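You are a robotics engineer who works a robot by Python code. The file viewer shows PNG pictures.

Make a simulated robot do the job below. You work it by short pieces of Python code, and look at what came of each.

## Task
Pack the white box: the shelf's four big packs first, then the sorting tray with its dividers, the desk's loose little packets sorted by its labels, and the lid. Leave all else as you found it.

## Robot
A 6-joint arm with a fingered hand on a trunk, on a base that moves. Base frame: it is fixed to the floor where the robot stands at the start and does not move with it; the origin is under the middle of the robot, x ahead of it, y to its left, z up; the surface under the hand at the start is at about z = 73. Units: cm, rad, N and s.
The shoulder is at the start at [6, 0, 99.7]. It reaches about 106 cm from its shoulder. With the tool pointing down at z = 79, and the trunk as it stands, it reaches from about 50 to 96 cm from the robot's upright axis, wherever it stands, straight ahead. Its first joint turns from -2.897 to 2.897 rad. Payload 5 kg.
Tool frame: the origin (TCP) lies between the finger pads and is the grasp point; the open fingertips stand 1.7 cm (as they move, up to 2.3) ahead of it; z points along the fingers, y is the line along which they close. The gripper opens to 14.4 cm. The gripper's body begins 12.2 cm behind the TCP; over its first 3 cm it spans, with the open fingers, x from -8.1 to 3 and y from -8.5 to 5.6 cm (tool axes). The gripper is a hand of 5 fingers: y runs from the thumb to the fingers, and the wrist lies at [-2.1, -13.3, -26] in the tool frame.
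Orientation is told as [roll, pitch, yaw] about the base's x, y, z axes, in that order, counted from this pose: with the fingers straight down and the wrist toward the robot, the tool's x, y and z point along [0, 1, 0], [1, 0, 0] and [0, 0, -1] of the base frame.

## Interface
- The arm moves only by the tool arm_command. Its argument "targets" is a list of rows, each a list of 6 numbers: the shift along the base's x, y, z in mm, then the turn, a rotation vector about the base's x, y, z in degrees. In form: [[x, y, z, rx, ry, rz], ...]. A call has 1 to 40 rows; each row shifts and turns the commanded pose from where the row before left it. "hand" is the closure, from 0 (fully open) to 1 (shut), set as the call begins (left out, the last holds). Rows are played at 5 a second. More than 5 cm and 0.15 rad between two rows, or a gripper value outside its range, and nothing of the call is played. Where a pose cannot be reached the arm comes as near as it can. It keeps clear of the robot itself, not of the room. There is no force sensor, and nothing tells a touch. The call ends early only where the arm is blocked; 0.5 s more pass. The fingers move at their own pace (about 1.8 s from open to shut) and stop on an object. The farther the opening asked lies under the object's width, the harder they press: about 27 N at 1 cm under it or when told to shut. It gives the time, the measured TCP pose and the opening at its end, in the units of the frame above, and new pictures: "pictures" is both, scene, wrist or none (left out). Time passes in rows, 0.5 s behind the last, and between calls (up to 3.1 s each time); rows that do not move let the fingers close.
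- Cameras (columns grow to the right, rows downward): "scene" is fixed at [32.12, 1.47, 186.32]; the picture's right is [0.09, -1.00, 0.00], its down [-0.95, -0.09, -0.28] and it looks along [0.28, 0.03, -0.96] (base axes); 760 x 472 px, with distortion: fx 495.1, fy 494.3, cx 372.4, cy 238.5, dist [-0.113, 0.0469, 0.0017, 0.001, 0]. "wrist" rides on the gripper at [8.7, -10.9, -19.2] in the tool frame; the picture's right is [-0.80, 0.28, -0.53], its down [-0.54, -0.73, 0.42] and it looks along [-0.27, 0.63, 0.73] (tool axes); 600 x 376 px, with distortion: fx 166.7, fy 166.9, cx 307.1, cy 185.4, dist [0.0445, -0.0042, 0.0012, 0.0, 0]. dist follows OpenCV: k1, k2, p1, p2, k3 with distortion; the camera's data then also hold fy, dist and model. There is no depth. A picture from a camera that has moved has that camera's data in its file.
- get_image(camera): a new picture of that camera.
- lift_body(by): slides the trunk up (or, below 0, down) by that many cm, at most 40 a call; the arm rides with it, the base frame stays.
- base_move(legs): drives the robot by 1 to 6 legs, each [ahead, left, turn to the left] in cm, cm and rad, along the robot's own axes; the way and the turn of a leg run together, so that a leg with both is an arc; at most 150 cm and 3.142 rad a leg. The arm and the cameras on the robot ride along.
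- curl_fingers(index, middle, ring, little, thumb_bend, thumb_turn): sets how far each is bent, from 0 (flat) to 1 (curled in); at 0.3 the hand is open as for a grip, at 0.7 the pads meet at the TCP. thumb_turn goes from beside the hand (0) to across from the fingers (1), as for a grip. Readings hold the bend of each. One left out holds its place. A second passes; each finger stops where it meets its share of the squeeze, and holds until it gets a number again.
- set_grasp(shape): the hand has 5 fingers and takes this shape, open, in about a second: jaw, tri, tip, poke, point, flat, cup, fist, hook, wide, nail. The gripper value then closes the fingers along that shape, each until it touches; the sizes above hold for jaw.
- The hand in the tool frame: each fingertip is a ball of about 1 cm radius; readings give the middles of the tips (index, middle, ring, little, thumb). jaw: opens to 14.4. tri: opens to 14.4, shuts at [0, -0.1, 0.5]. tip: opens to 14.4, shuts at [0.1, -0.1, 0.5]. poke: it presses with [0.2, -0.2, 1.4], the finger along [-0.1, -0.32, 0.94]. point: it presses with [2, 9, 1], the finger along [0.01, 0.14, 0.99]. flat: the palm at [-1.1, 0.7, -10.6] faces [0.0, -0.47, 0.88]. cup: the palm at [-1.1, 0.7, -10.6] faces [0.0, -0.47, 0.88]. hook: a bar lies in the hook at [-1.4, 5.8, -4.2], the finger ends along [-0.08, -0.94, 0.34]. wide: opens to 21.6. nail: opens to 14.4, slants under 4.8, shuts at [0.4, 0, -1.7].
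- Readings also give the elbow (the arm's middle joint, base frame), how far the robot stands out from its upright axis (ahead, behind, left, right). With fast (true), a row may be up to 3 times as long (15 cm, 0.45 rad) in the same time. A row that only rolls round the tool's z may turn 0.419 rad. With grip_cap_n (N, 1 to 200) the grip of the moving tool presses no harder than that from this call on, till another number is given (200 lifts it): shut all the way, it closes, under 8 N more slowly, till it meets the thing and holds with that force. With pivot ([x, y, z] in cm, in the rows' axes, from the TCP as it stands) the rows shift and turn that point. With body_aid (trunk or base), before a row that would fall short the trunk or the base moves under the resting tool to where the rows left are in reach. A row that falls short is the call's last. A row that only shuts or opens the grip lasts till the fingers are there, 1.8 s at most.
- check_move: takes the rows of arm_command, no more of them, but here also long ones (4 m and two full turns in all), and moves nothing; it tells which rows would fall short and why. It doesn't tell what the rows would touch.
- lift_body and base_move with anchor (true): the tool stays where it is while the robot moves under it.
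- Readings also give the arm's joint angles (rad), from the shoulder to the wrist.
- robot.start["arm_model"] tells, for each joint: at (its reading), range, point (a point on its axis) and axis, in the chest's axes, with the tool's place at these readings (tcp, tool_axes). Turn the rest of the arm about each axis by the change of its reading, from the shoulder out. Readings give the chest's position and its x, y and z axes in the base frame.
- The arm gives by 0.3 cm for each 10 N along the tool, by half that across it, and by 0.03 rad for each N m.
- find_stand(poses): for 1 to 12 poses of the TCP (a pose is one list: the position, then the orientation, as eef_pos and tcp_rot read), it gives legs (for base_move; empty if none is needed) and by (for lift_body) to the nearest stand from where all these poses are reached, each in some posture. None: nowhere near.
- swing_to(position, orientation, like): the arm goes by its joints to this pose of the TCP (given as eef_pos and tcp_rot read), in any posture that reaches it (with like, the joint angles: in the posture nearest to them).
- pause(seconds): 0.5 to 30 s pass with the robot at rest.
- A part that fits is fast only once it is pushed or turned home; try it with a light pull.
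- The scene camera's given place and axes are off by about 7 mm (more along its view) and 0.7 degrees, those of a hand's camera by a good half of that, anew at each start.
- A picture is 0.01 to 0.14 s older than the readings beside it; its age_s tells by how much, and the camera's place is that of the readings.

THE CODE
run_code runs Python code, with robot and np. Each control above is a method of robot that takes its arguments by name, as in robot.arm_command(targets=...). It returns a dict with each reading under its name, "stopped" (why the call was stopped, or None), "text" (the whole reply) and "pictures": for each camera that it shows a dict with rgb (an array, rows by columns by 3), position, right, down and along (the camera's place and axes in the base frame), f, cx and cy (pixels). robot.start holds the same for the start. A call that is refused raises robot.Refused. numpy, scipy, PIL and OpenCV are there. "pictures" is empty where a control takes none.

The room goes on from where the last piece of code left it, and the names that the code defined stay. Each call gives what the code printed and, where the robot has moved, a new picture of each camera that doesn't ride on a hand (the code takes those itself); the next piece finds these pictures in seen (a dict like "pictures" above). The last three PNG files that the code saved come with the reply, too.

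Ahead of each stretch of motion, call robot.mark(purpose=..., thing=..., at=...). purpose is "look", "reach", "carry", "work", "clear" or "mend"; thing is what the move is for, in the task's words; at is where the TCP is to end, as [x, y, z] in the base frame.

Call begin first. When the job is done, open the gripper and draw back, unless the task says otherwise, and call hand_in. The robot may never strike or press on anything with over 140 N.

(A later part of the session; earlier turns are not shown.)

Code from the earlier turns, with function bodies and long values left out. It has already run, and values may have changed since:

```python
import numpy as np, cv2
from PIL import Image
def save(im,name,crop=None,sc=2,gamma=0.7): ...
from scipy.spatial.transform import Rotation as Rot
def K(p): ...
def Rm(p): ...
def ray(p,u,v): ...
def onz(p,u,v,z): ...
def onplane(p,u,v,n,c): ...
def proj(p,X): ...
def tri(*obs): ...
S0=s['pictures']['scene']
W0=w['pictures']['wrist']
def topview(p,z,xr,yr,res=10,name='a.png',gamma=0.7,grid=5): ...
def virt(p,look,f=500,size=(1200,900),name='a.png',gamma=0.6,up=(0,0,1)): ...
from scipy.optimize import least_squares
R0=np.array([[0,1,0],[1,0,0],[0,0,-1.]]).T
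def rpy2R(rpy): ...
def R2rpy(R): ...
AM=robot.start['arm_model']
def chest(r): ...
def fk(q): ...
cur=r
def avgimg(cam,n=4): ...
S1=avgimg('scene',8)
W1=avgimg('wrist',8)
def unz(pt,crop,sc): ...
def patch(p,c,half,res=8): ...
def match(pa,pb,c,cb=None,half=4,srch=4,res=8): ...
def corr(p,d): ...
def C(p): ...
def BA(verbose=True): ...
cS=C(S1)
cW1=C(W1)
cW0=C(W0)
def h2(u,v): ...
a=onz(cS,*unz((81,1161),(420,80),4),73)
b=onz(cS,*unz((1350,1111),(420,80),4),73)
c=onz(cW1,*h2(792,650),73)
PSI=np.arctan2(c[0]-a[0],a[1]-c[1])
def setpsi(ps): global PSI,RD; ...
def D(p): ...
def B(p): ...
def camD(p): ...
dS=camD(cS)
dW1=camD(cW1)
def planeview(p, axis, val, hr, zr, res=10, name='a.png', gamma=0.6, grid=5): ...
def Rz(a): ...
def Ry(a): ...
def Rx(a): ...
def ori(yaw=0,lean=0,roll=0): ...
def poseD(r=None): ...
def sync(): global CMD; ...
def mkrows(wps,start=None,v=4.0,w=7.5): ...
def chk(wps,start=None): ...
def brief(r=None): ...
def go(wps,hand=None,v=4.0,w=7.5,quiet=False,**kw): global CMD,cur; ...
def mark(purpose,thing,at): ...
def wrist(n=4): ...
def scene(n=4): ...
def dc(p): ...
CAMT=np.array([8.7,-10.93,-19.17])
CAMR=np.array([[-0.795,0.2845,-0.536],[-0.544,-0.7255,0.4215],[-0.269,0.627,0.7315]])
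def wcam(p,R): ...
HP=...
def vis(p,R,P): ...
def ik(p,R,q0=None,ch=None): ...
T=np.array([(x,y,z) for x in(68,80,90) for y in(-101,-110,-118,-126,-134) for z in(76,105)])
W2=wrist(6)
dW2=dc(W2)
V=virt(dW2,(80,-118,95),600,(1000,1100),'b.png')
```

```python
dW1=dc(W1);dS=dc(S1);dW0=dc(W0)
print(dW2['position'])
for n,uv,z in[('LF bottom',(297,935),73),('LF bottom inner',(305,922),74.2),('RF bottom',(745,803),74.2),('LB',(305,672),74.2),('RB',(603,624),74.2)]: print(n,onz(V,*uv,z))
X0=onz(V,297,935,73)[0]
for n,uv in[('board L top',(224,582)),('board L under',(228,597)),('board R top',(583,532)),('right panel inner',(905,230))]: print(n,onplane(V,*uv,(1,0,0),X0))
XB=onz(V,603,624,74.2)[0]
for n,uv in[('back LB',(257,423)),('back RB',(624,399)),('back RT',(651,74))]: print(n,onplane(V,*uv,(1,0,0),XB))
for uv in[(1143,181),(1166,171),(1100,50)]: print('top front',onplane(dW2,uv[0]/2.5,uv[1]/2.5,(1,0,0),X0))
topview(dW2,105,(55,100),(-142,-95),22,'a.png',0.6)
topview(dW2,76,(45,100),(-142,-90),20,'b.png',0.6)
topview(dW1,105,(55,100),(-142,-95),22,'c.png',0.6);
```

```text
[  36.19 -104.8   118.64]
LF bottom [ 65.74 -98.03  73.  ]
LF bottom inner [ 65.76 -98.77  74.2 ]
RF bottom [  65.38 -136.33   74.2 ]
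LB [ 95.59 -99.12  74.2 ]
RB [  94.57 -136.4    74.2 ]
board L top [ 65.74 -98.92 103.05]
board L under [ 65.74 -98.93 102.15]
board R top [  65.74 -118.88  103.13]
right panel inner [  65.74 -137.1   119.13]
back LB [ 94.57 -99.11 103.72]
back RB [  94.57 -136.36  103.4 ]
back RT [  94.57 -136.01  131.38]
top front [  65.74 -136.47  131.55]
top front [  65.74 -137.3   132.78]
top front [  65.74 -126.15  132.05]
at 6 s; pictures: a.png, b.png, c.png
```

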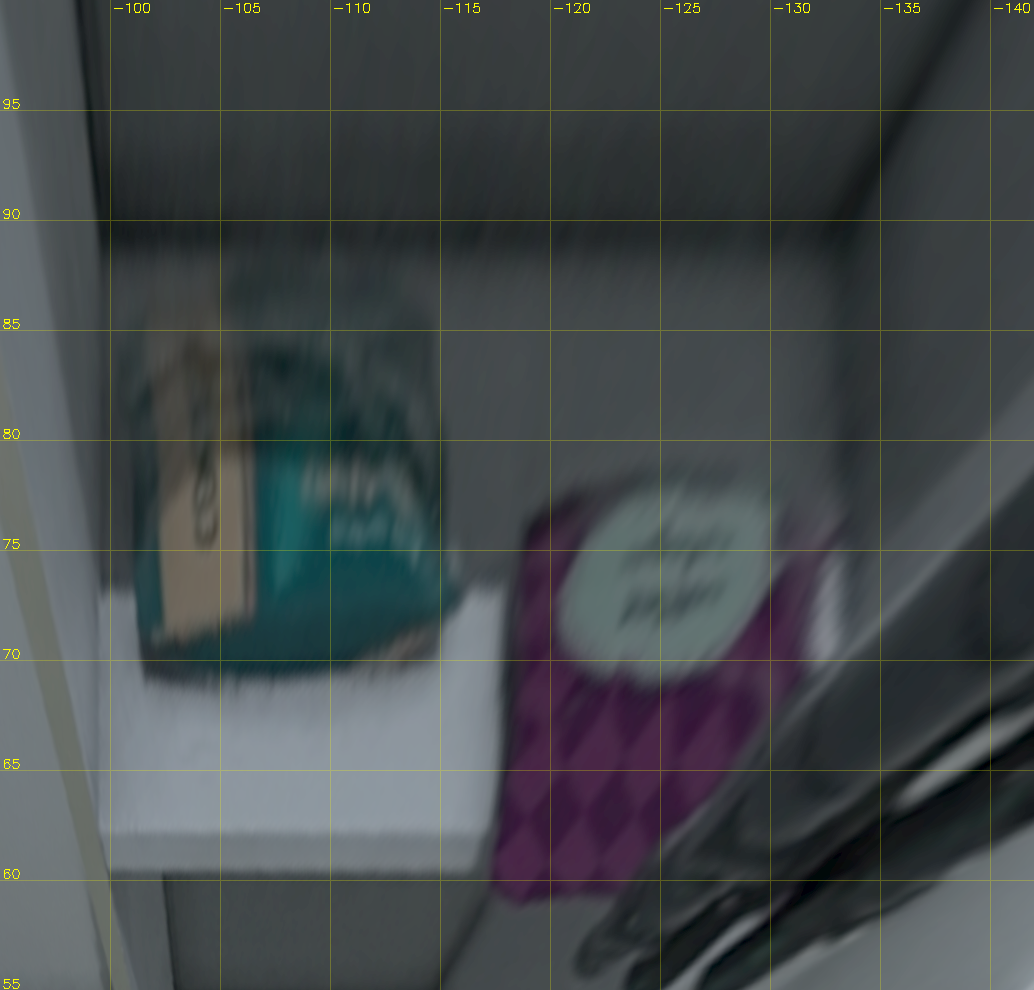

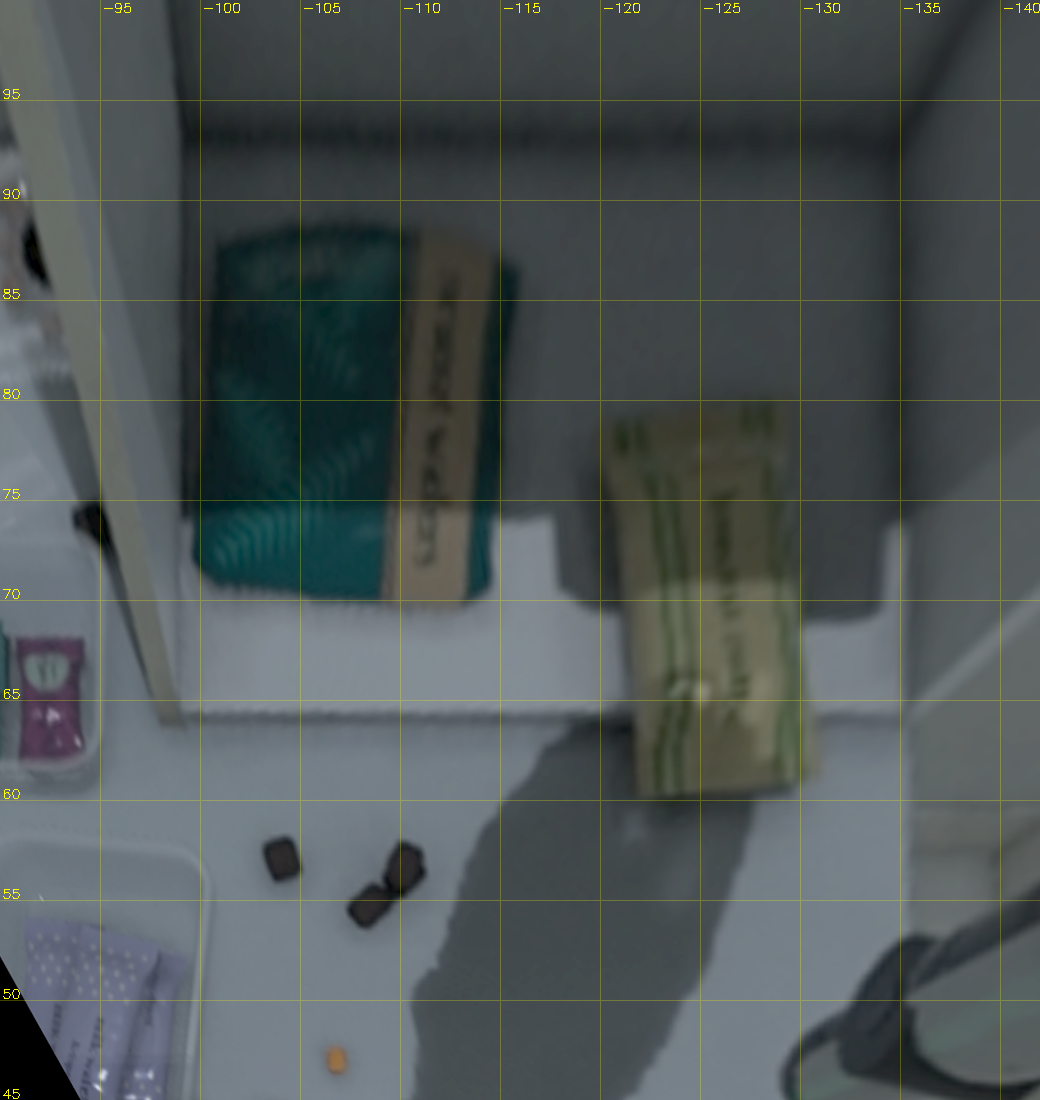

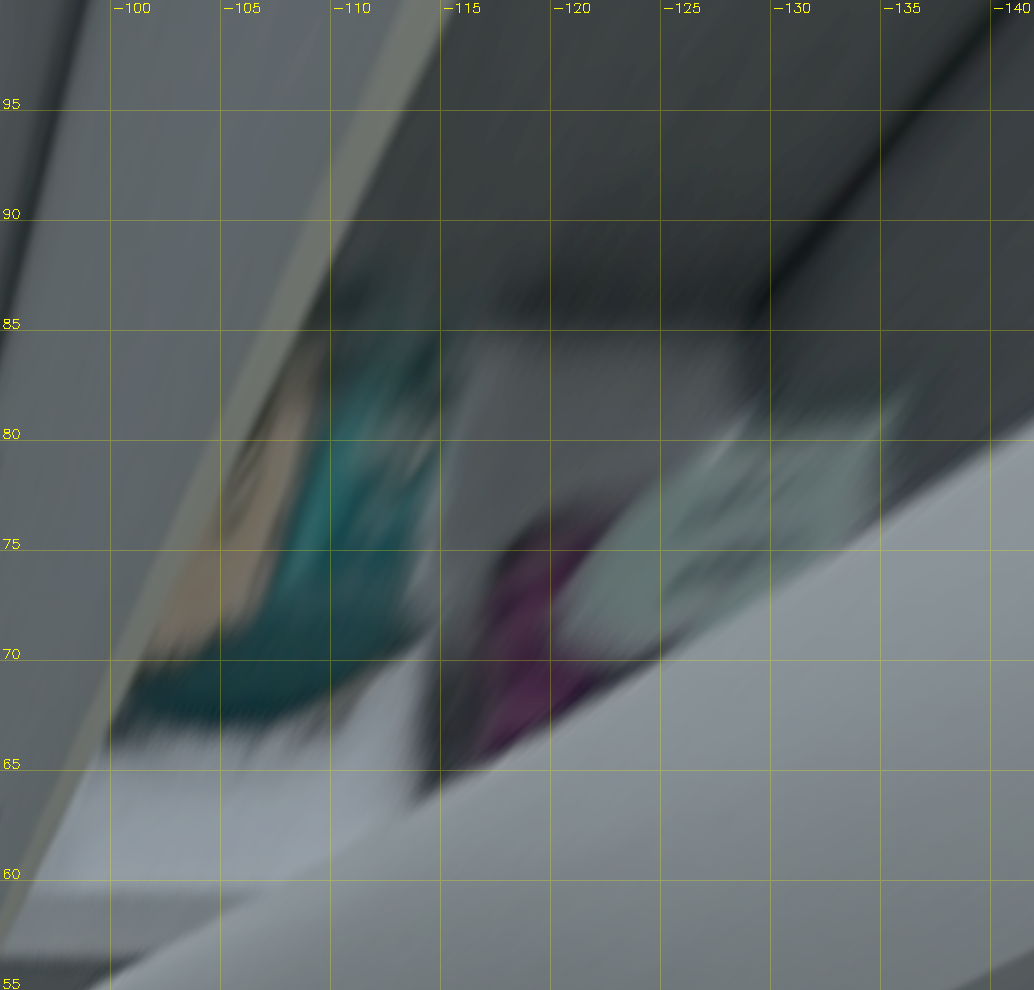

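```python
W2=wrist(16);dW2=dc(W2)
VA=virt(dW2,(74,-116,104.5),1500,(1500,600),'a.png',0.5)
VC=virt(dW2,(74,-116,76),2000,(1500,900),'b.png',0.5)
VA1=virt(dW1,(74,-113,104.5),2000,(1300,500),'c.png',0.5)
```

```text
at 6 s; pictures: a.png, b.png, c.png
```

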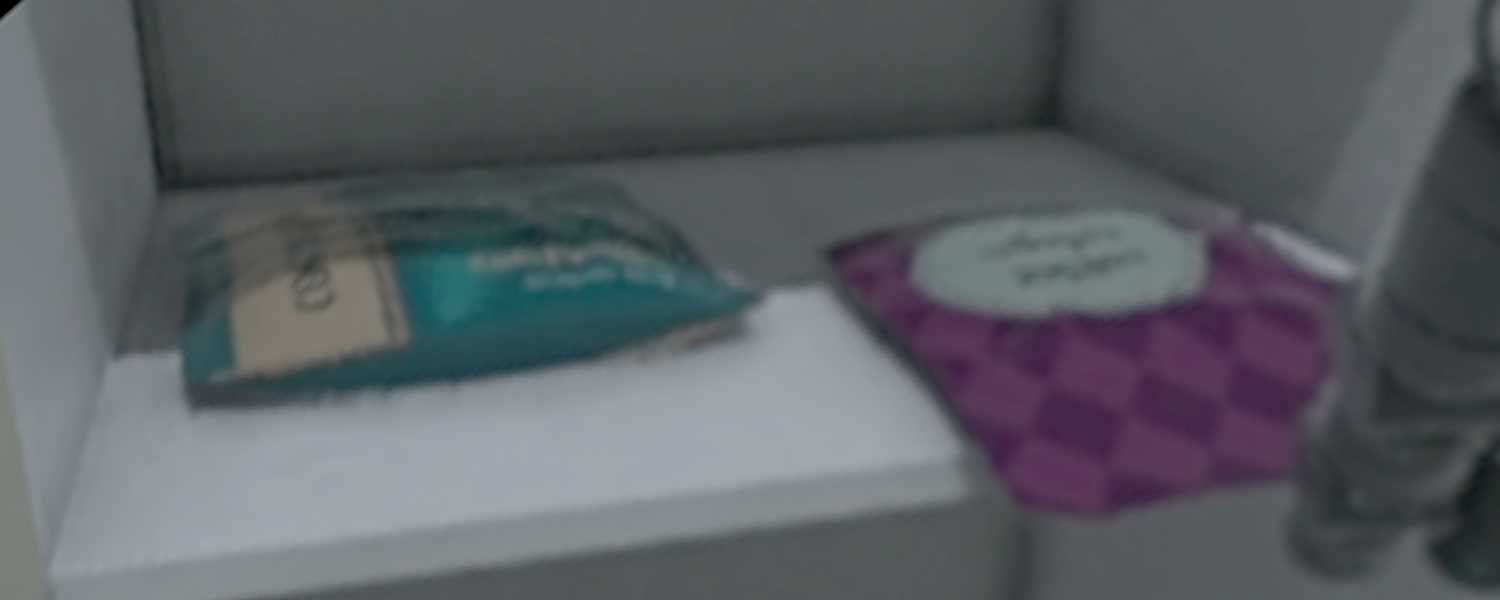

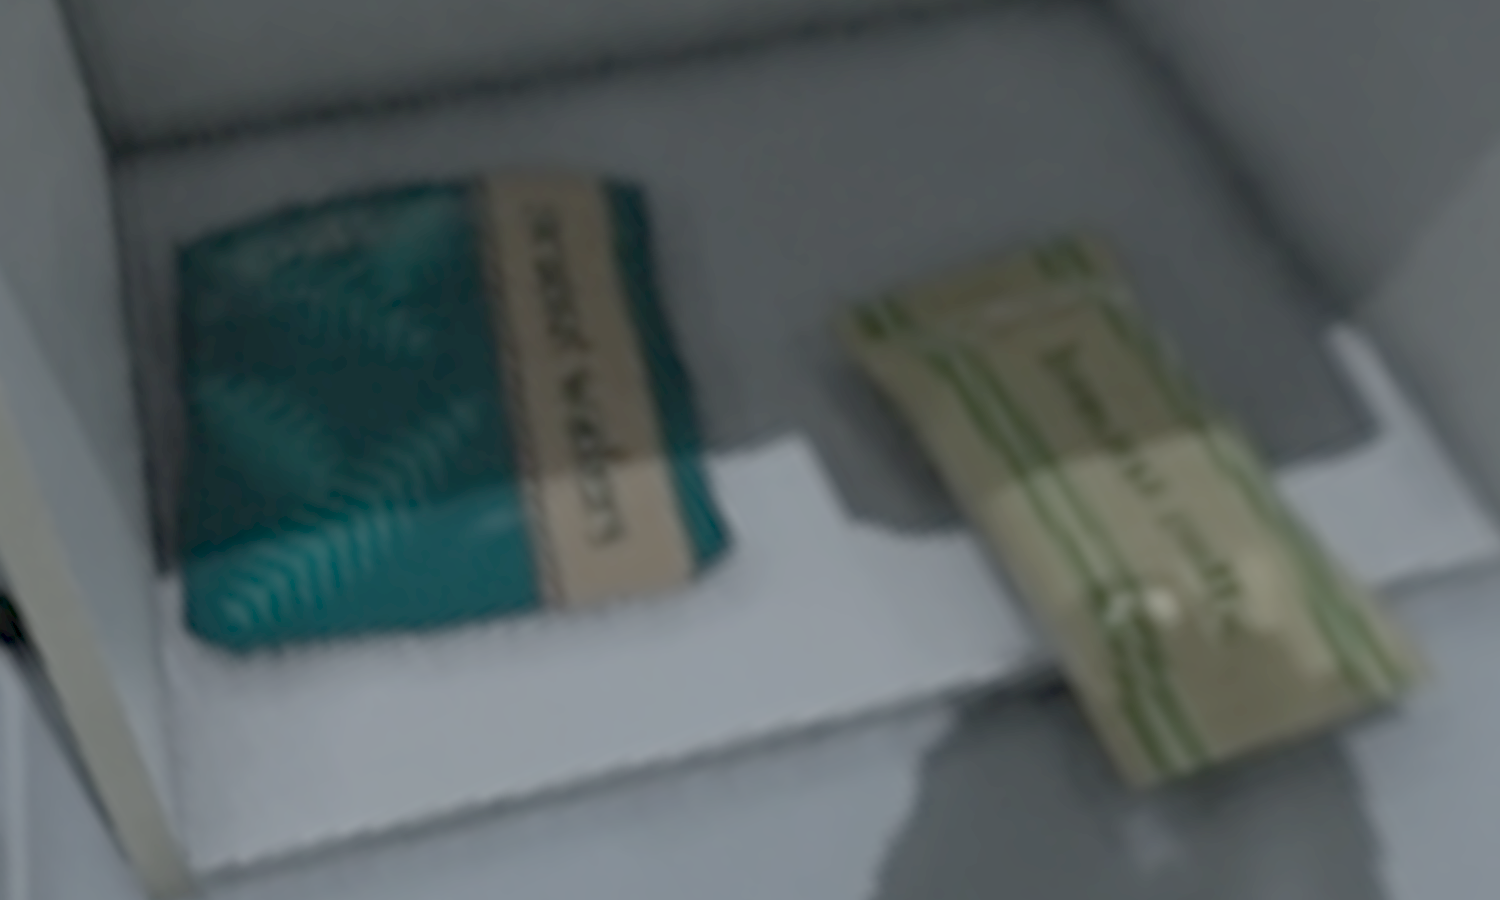

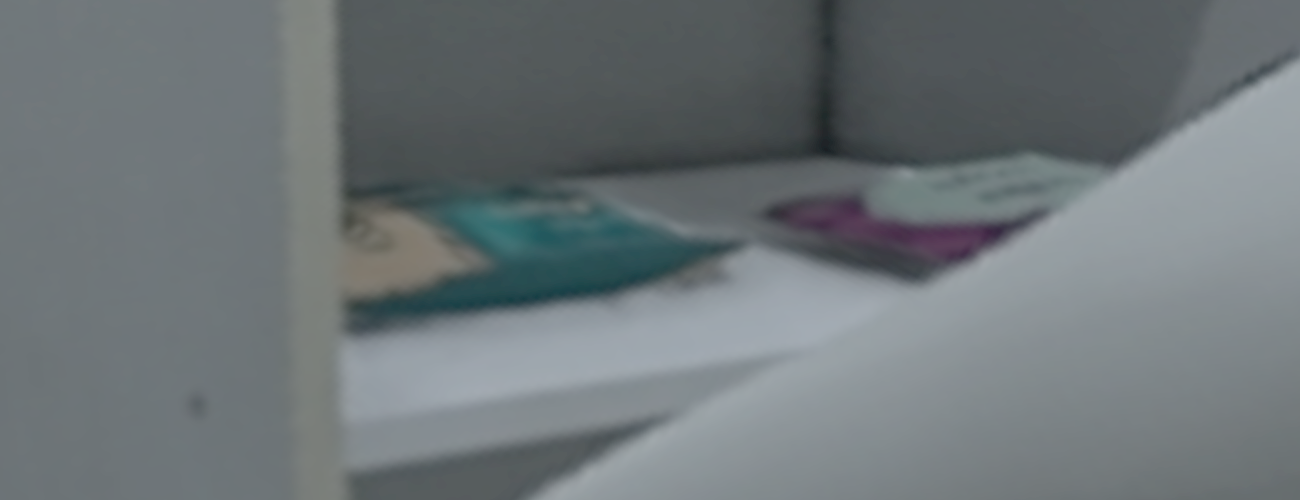

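```python
VB=virt(dW0,(80,-30,92),900,(1300,900),'a.png',0.6)
save(S0['rgb'],'b.png',(480,270,700,472),6,0.6)
for uv in[(200,410),(553,553),(80,398),(55,340),(5,345)]: print('foot',onz(dW1,*h2(*uv),2))
for uv in[(432,518),(688,598)]: print('foot0',onz(dW0,*h2(*uv),2))
print('bin',onz(dW1,*h2(570,680),0),onz(dW1,*h2(612,720),28))
topview(dW1,2,(-30,100),(-170,20),7,'c.png',0.6,10);
```

```text
foot [ 45.34 -31.92   2.  ]
foot [  45.62 -124.74    2.  ]
foot [ 39.71 -17.27   2.  ]
foot [47.58 -5.84  2.  ]
foot [43.61 -2.67  2.  ]
foot0 [ 43.8  -31.03   2.  ]
foot0 [  43.81 -124.28    2.  ]
bin [  19.83 -142.95    0.  ] [  17.98 -139.97   28.  ]
at 6 s; pictures: a.png, b.png, c.png
```

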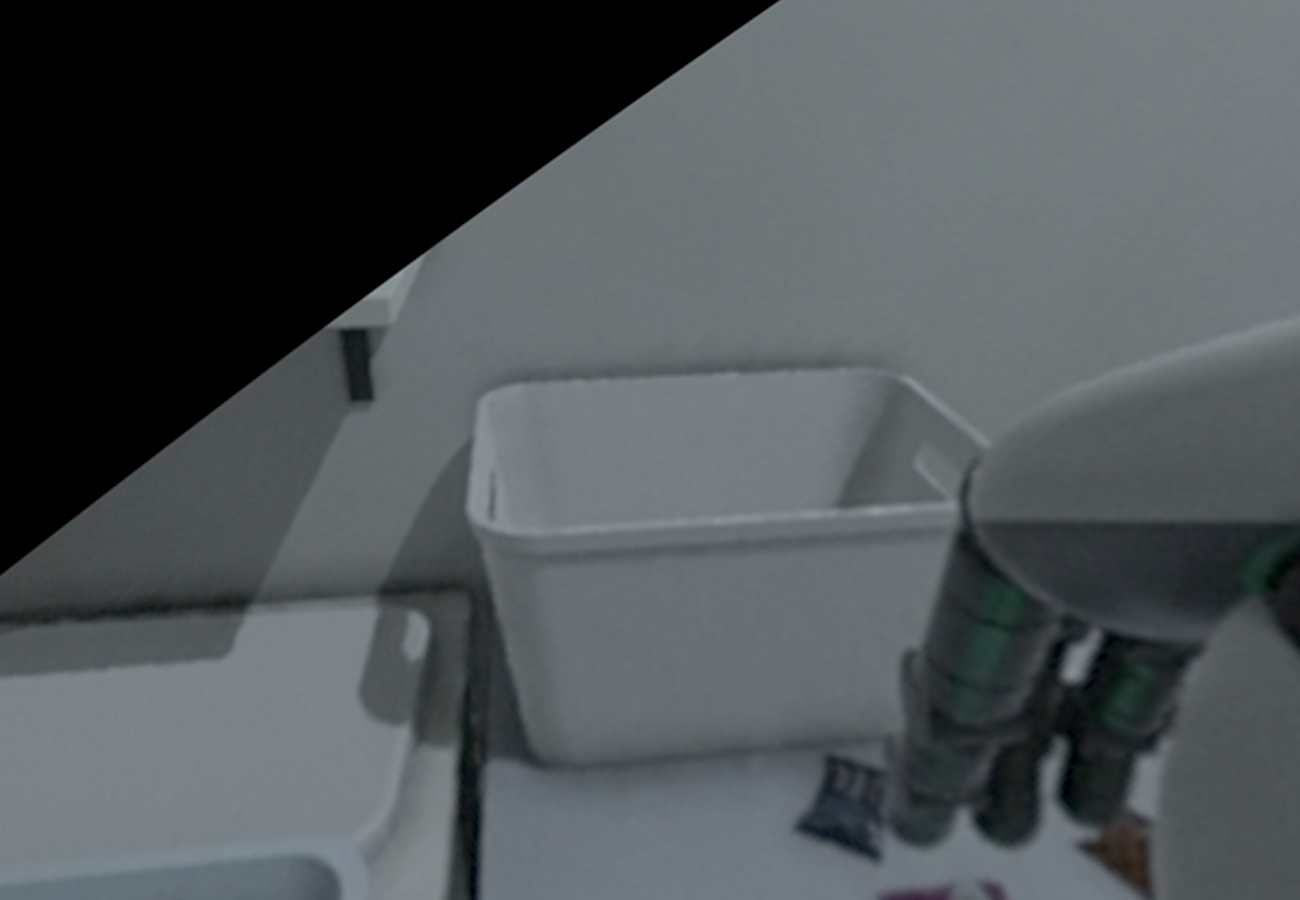

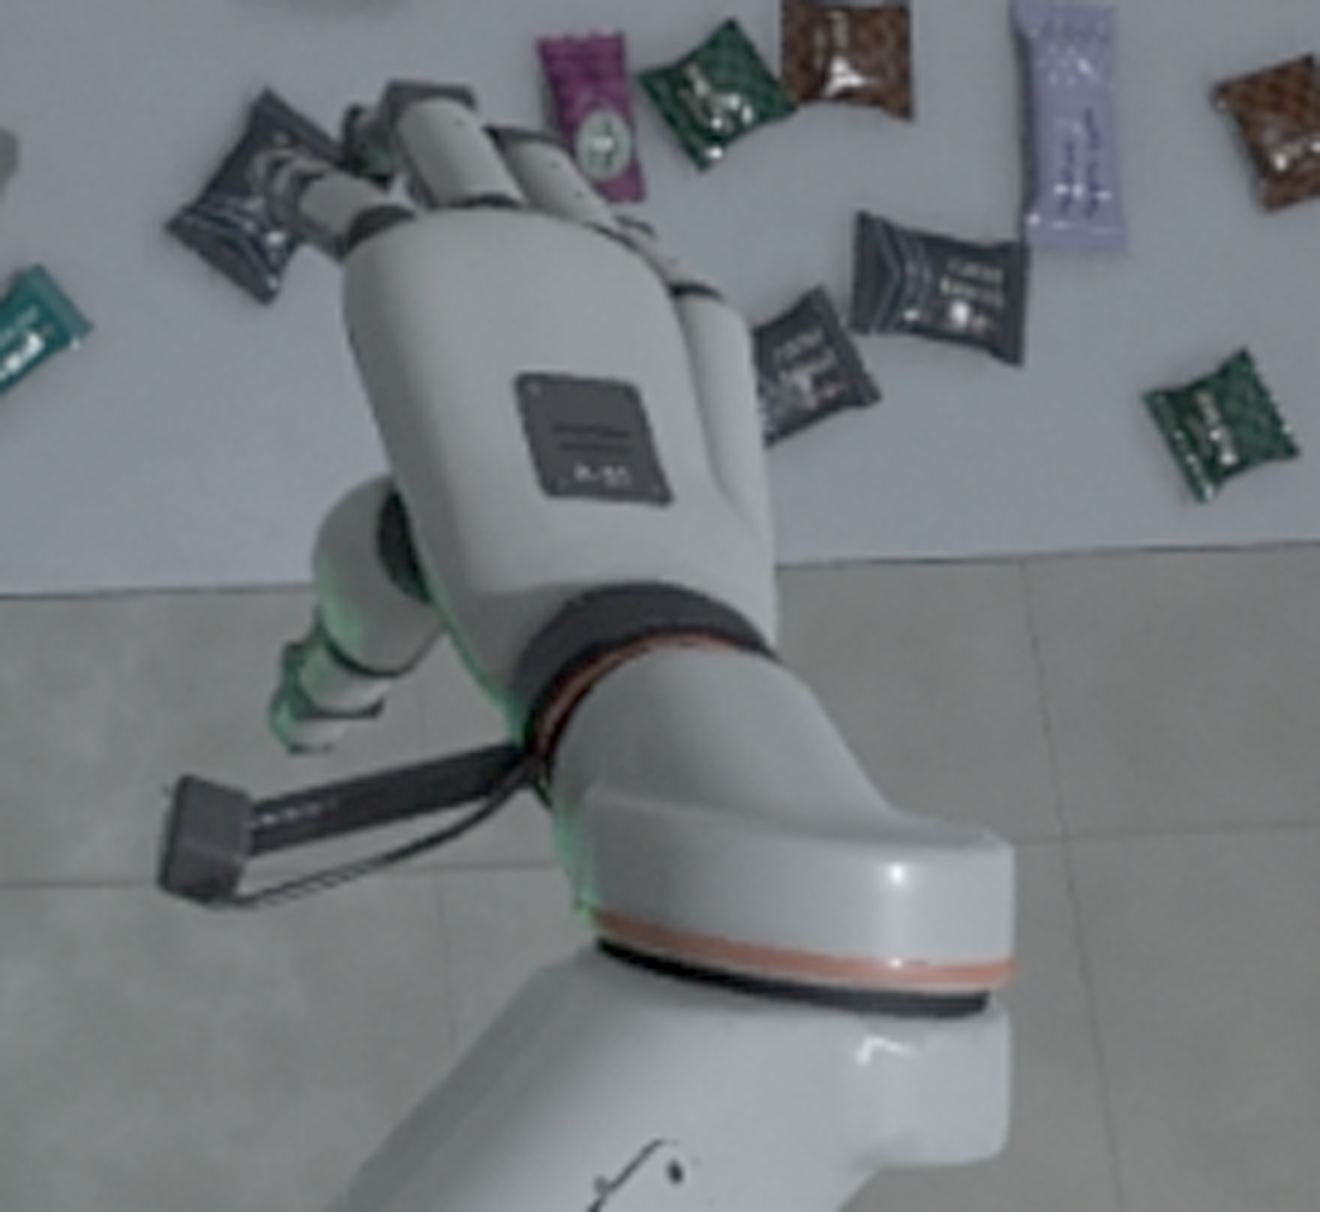

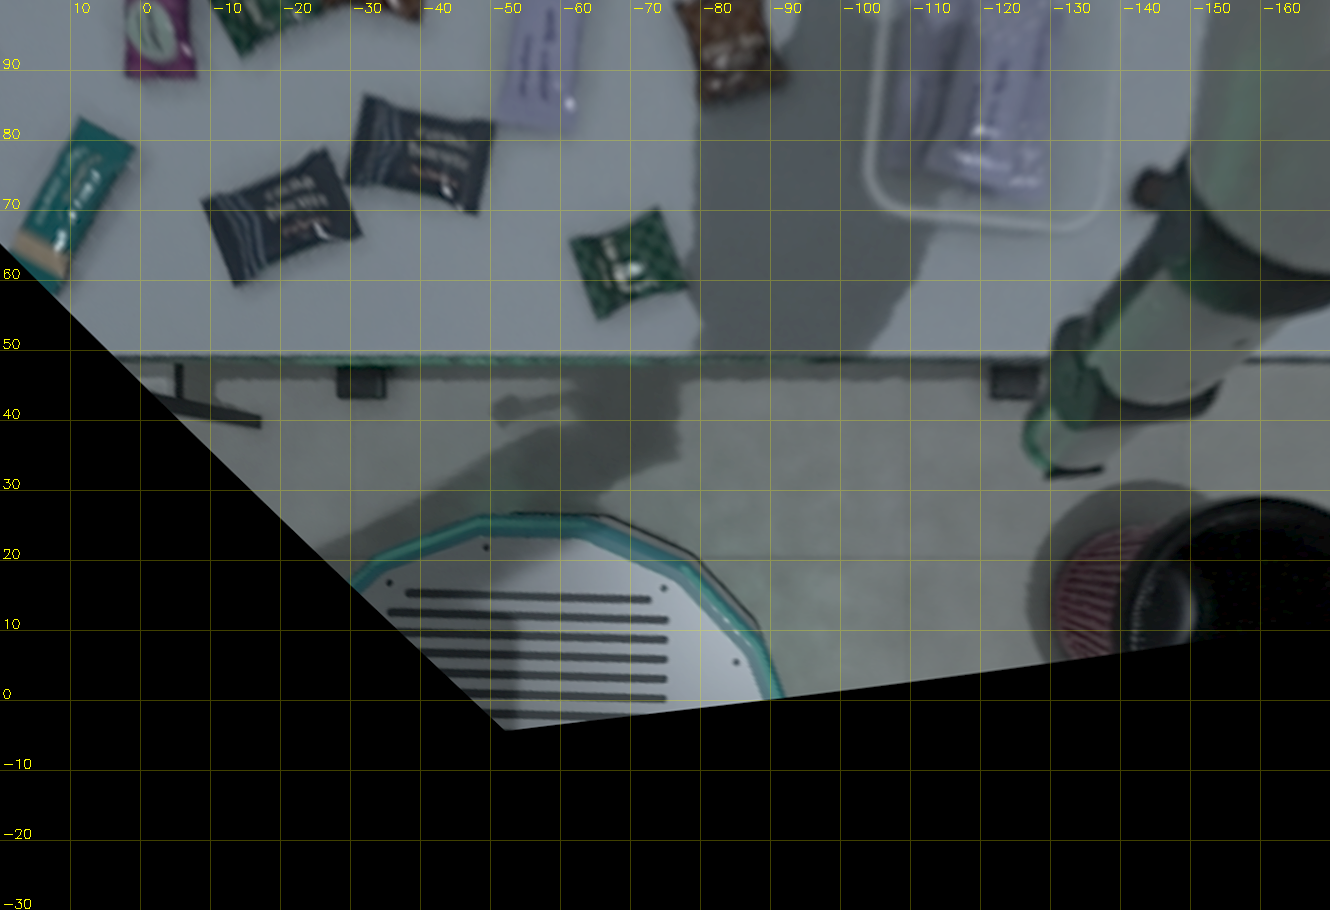

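```python
def hit2(pa,ua,pb,ub,ax):
    # intersect two rays in the plane without coordinate ax (for an edge running along ax)
    oa,da=ray(pa,*ua);ob,db=ray(pb,*ub);ii=[i for i in range(3) if i!=ax]
    t=np.linalg.solve(np.c_[da[ii],-db[ii]],(ob-oa)[ii]);return oa+t[0]*da,ob+t[1]*db
u4=lambda u,v:unz((u,v),(420,80),4)
print('front rim',hit2(dS,u4(380,441),VB,(740,520),1))
print('back rim',hit2(dS,u4(350,58),VB,(700,376),1))
print('wall shelf corner',onplane(VB,388,325,(1,0,0),96),onplane(VB,390,300,(1,0,0),96))
for z in (110,112,114): print(z,onz(dS,*h2(872,303),z),onz(dS,*h2(338,314),z))
a_=topview(dS,92.3,(65,100),(-58,-12),20,None);b_=topview(dW0,92.3,(65,100),(-58,-12),20,None)
Image.fromarray(np.hstack([a_,b_])).save('a.png')
topview(dS,73.3,(65,100),(-58,-12),20,'b.png');
```

```text
front rim (array([ 70.95, -34.03,  91.66]), array([ 70.95, -33.59,  91.66]))
back rim (array([ 94.32, -35.04,  91.64]), array([ 94.32, -35.87,  91.64]))
wall shelf corner [ 96.   -12.73  96.12] [ 96.   -13.09  97.98]
110 [ 70.82 -14.93 110.  ] [ 70.79  31.42 110.  ]
112 [ 69.81 -14.6  112.  ] [ 69.78  30.55 112.  ]
114 [ 68.8  -14.27 114.  ] [ 68.78  29.67 114.  ]
at 6 s; pictures: a.png, b.png
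```

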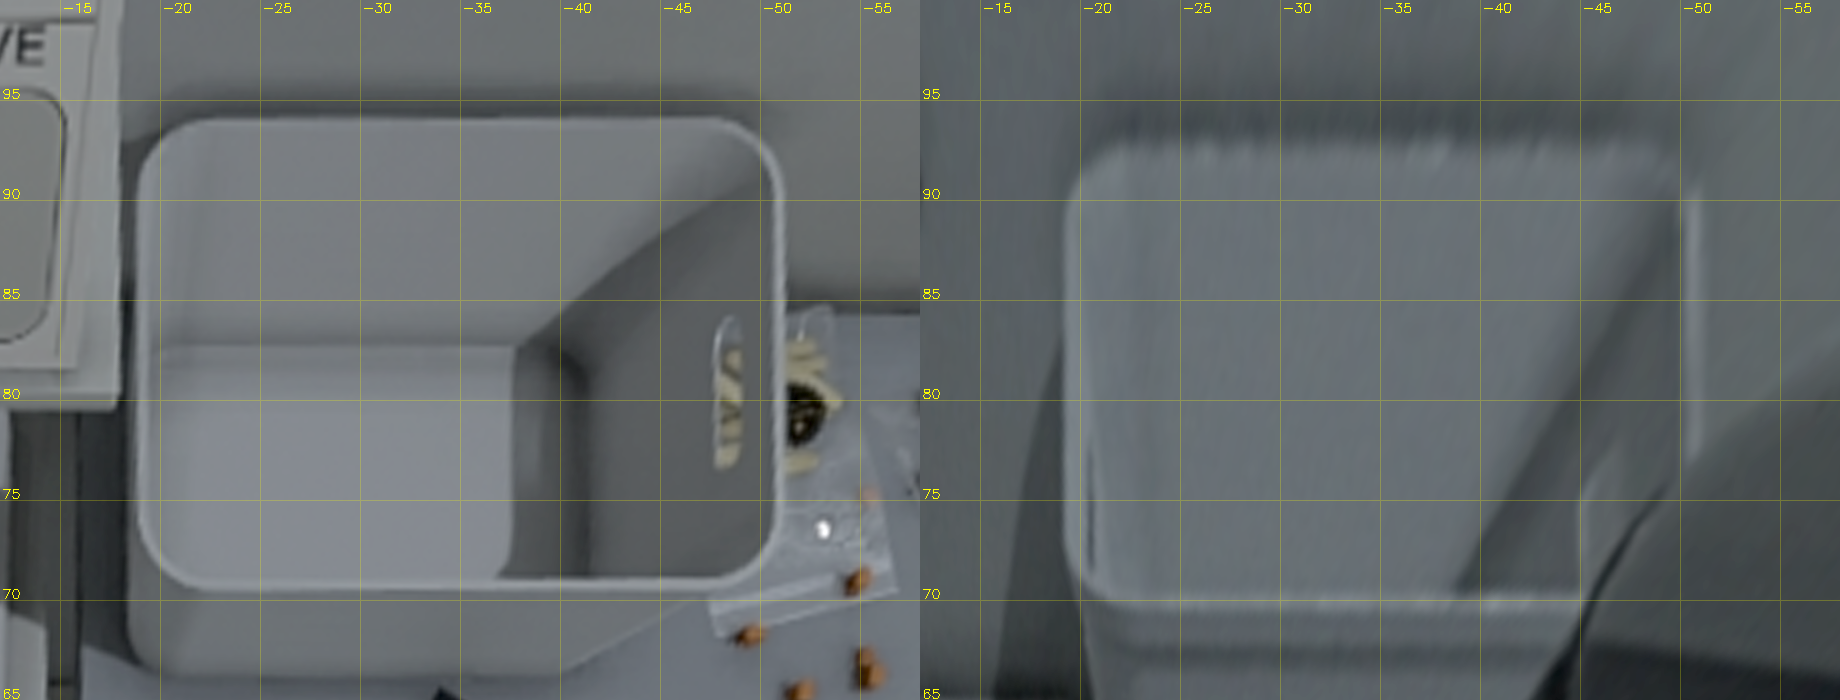

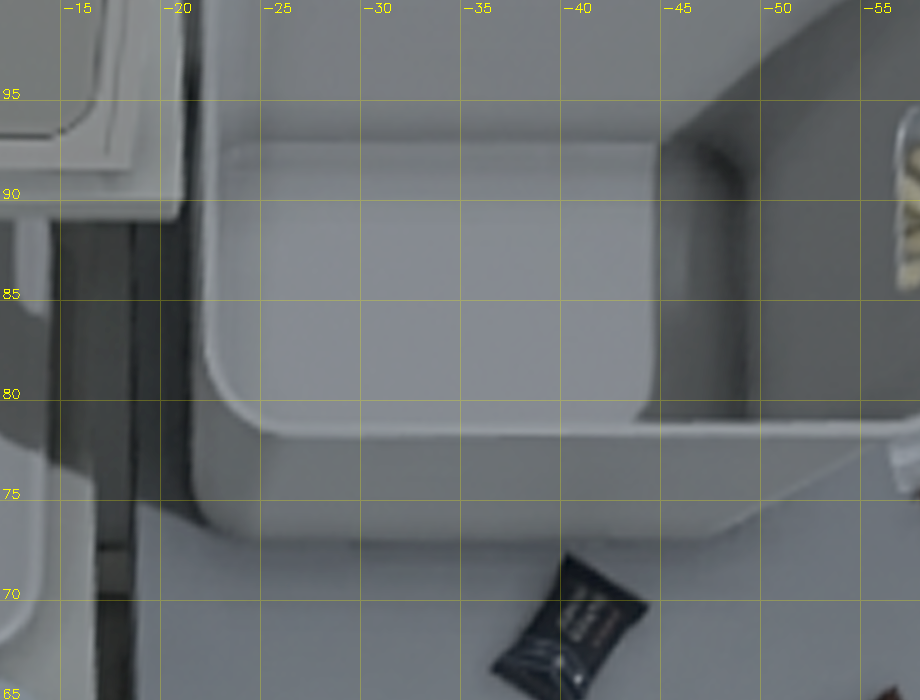

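```python
print(tri((dS,*h2(872,297)),(VB,390,300)),tri((dS,*h2(871,305)),(VB,388,325)))
print('sheet top right',onplane(dS,*h2(873,2),(1,0,0),95),'sheet bottom',onz(dS,*h2(852,288),108),onz(dS,*h2(408,296),108))
def stand(x,y,hd=0,z=99.6): return (B((x,y,z)),RD@Rz(hd))
poses={'B':((68,-125,104.5),ori(90,0)),'D':((67,-125.5,76),ori(90,0)),'A':((76,-108,104),ori(5,6)),'C':((76,-108,75),ori(5,6)),'boxlo':((82.7,-33,77),ori(90,0)),'boxhi':((82.7,-35,99),ori(90,0))}
def ori2(yaw,tilt,tdir=0): # yaw about z, then tip the fingers by tilt toward the heading tdir
    return Rz(tdir)@Ry(-tilt)@Rz(-tdir)@Rz(yaw)@R0
poses={'B':((68,-125,104.5),ori2(90,28)),'D':((67,-125.5,76),ori2(90,25)),'A':((76,-108,104),ori(5,6)),'C':((76,-108,75),ori(5,6)),'boxlo':((82.7,-33,78),ori2(90,10)),'boxhi':((82.7,-35,99),ori2(90,15)),
'B2':((68,-125,104.5),ori2(-90,20)),'D2':((67,-125.5,76),ori2(-90,20)),'box2':((82.7,-37,78),ori2(-90,8)),'box2hi':((82.7,-37,98),ori2(-90,10))}
for st in[(9,-80,0,105),(11,-80,0,110),(11,-78,0,116)]:
    print(st)
    for k,(p,R) in poses.items():
        q,e,pts=ik(p,R,None,stand(*st));print('  ',k,round(e,2),q,'elbow',pts[3],'wrist',pts[5])
```

```text
(array([ 74.92, -16.17, 103.16]), [0.09, 0.09]) (array([ 74.62, -16.09, 102.01]), [0.03, 0.03])
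sheet top right [ 95.   -15.36 119.52] sheet bottom [ 73.33 -13.56 108.  ] [ 73.38  26.07 108.  ]
(9, -80, 0, 105)
   B 8.27 [ 0.87  0.8   0.    0.79  0.03  2.   -3.  ] elbow [  33.05 -101.35  126.98] wrist [  59.58 -132.74  130.14]
   D 8.95 [ 0.84  1.1   0.    0.91  0.11  1.6  -3.  ] elbow [  37.14 -104.88  117.45] wrist [  62.85 -133.78  103.23]
   A 0.0 [ 0.61  0.32  0.    1.56  0.45  0.89 -1.31] elbow [ 27.23 -88.51 137.32] wrist [  60.26 -111.51  128.49]
   C 0.0 [ 0.61  0.72  0.    1.74  1.32  0.53 -2.12] elbow [ 36.6  -95.03 128.93] wrist [  60.26 -111.52   99.48]
   boxlo 0.0 [-0.48  1.16  0.    0.8   0.42  0.99 -1.79] elbow [ 45.14 -64.43 115.69] wrist [ 80.28 -46.34 104.  ]
   boxhi 0.0 [-0.46  0.86  0.    0.82  0.23  1.18 -1.71] elbow [ 41.19 -66.81 125.16] wrist [ 78.02 -48.34 124.69]
   B2 0.0 [ 0.64  0.26  0.    1.66 -0.75  0.75  1.2 ] elbow [ 25.16 -87.63 138.25] wrist [  57.1  -111.66  128.22]
   D2 0.0 [ 0.66  0.66  0.    1.85  1.57 -0.36 -0.46] elbow [ 34.53 -95.27 130.51] wrist [  56.1  -112.17   99.73]
   box2 5.01 [-0.74  1.48  0.    0.21 -1.28  2.09  1.62] elbow [ 41.26 -56.01 104.48] wrist [ 71.72 -28.25 103.85]
   box2hi 6.04 [-0.75  1.23  0.    0.21 -1.51  2.36  1.34] elbow [ 40.3  -56.31 113.04] wrist [ 69.65 -28.9  122.31]
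(11, -80, 0, 110)
   B 9.03 [ 0.87  0.76  0.    0.97  0.06  1.86 -3.  ] elbow [  34.37 -100.75  133.08] wrist [  60.78 -132.31  130.82]
   D 9.7 [ 0.85  1.15  0.    0.95  0.12  1.52 -3.  ] elbow [  39.26 -105.47  120.94] wrist [  63.83 -133.59  103.51]
   A 0.0 [ 0.63  0.32  0.    1.69  0.58  0.79 -1.44] elbow [ 28.91 -88.67 142.4 ] wrist [  60.26 -111.51  128.49]
   C 0.0 [ 0.63  0.8   0.    1.77  1.52  0.54 -2.37] elbow [ 39.67 -96.51 131.88] wrist [  60.26 -111.52   99.48]
   boxlo 0.0 [-0.49  1.16  0.    0.92  0.54  0.86 -1.86] elbow [ 46.97 -64.03 120.6 ] wrist [ 80.28 -46.34 104.  ]
   boxhi 0.0 [-0.48  0.8   0.    1.04  0.35  1.01 -1.75] elbow [ 41.97 -67.01 131.77] wrist [ 78.02 -48.34 124.69]
   B2 0.0 [ 0.67  0.26  0.    1.78 -0.8   0.61  1.33] elbow [ 26.99 -87.87 143.24] wrist [  57.1  -111.66  128.22]
   D2 0.0 [ 0.69  0.75  0.    1.88  1.22 -0.38 -0.1 ] elbow [ 37.72 -97.03 133.36] wrist [  56.1  -112.16   99.73]
   box2 4.12 [-0.75  1.54  0.    0.21 -1.24  2.05  1.68] elbow [ 42.81 -55.68 107.26] wrist [ 72.75 -27.54 104.05]
   box2hi 4.3 [-0.77  1.29  0.    0.21 -1.49  2.36  1.38] elbow [ 42.26 -55.67 115.98] wrist [ 71.56 -27.51 122.87]
(11, -78, 0, 116)
   B 9.64 [ 0.88  0.86  0.    0.93  0.07  1.8  -3.  ] elbow [  35.55 -100.59  136.26] wrist [  61.5  -132.2   131.15]
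   D 10.06 [ 0.87  1.35  0.    0.73  0.1   1.55 -3.  ] elbow [  39.8  -104.98  119.93] wrist [  64.14 -133.79  103.32]
   A 0.0 [ 0.66  0.42  0.    1.71  0.73  0.73 -1.59] elbow [ 31.08 -88.9  146.81] wrist [  60.26 -111.52  128.49]
   C 0.0 [ 0.66  0.96  0.    1.67  1.59  0.57 -2.49] elbow [ 41.59 -97.04 133.25] wrist [  60.26 -111.52   99.48]
   boxlo 0.0 [-0.46  1.24  0.    0.93  0.63  0.81 -1.97] elbow [ 48.   -62.46 123.91] wrist [ 80.28 -46.34 104.  ]
   boxhi 0.0 [-0.45  0.82  0.    1.15  0.47  0.9  -1.86] elbow [ 42.69 -65.48 137.2 ] wrist [ 78.02 -48.34 124.69]
   B2 0.0 [ 0.7   0.36  0.    1.8  -0.9   0.49  1.49] elbow [ 29.31 -88.33 147.75] wrist [  57.1  -111.66  128.22]
   D2 0.0 [ 0.72  0.91  0.    1.78  1.03 -0.4   0.08] elbow [ 39.76 -97.87 134.76] wrist [  56.1  -112.16   99.72]
   box2 7.63 [-0.75  1.32  0.    0.82  2.86 -1.48 -0.09] elbow [ 42.64 -53.84 120.99] wrist [ 69.3 -28.8 102. ]
   box2hi 2.75 [-0.75  1.37  0.    0.21 -1.43  2.29  1.45] elbow [ 43.   -53.95 119.36] wrist [ 73.16 -26.12 123.21]
at 6 s; pictures: none, as the robot has not moved
```

```python
u5=lambda u,v:unz((u,v),(170,140),5)
w4=lambda u,v:unz((u,v),(0,0),4)
print('tray back rim outer',hit2(dS,u5(900,499),dW0,w4(600,291),1))
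print('tray front rim inner',hit2(dS,u5(900,1001),dW0,w4(350,637),1))
a_=topview(dS,78.5,(36,70),(-18,22),22,None);b_=topview(dW0,78.5,(36,70),(-18,22),22,None)
Image.fromarray(np.hstack([a_,b_])).save('a.png')
print('A right front corner',tri((VA,765,297),(VA1,750,247)))
print('A tan corner',tri((VA,410,345),(VA1,497,265)))
print('A text',tri((VA,470,262),(VA1,487,207)))
print('B left back corner',tri((VA,825,252),(VA1,760,212)))
print('B text',tri((VA,1075,268),(VA1,1000,190)),tri((VA,1050,243),(VA1,985,176)))
print('A front bottom',onz(VA,400,385,103.7),onz(VA,190,405,103.5))
for z in(104.5,105.5,106.5): print(z,'A back',onz(VA,450,178,z),'corner',onz(VA,622,185,z),onz(VA,180,228,z))
```

```text
tray back rim outer (array([64.46,  0.97, 79.05]), array([64.46,  3.63, 79.05]))
tray front rim inner (array([41.86,  1.15, 79.71]), array([41.86, -3.11, 79.71]))
A right front corner (array([  73.98, -116.5 ,  104.39]), [0.16, 0.16])
A tan corner (array([  71.62, -106.55,  105.08]), [0.02, 0.02])
A text (array([  75.44, -108.48,  105.91]), [0.05, 0.05])
B left back corner (array([  76.94, -119.24,  104.7 ]), [0.0, 0.0])
B text (array([  71.77, -124.74,  105.45]), [0.14, 0.14]) (array([  71.89, -124.07,  106.06]), [0.02, 0.02])
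A front bottom [  72.52 -106.26  103.7 ] [  73.19 -101.15  103.5 ]
104.5 A back [  89.6  -109.32  104.5 ] corner [  86.9  -115.08  104.5 ] [  85.82 -100.33  104.5 ]
105.5 A back [  85.82 -109.    105.5 ] corner [  83.31 -114.35  105.5 ] [  82.3  -100.65  105.5 ]
106.5 A back [  82.04 -108.68  106.5 ] corner [  79.72 -113.62  106.5 ] [  78.79 -100.96  106.5 ]
at 6 s; pictures: a.png
```

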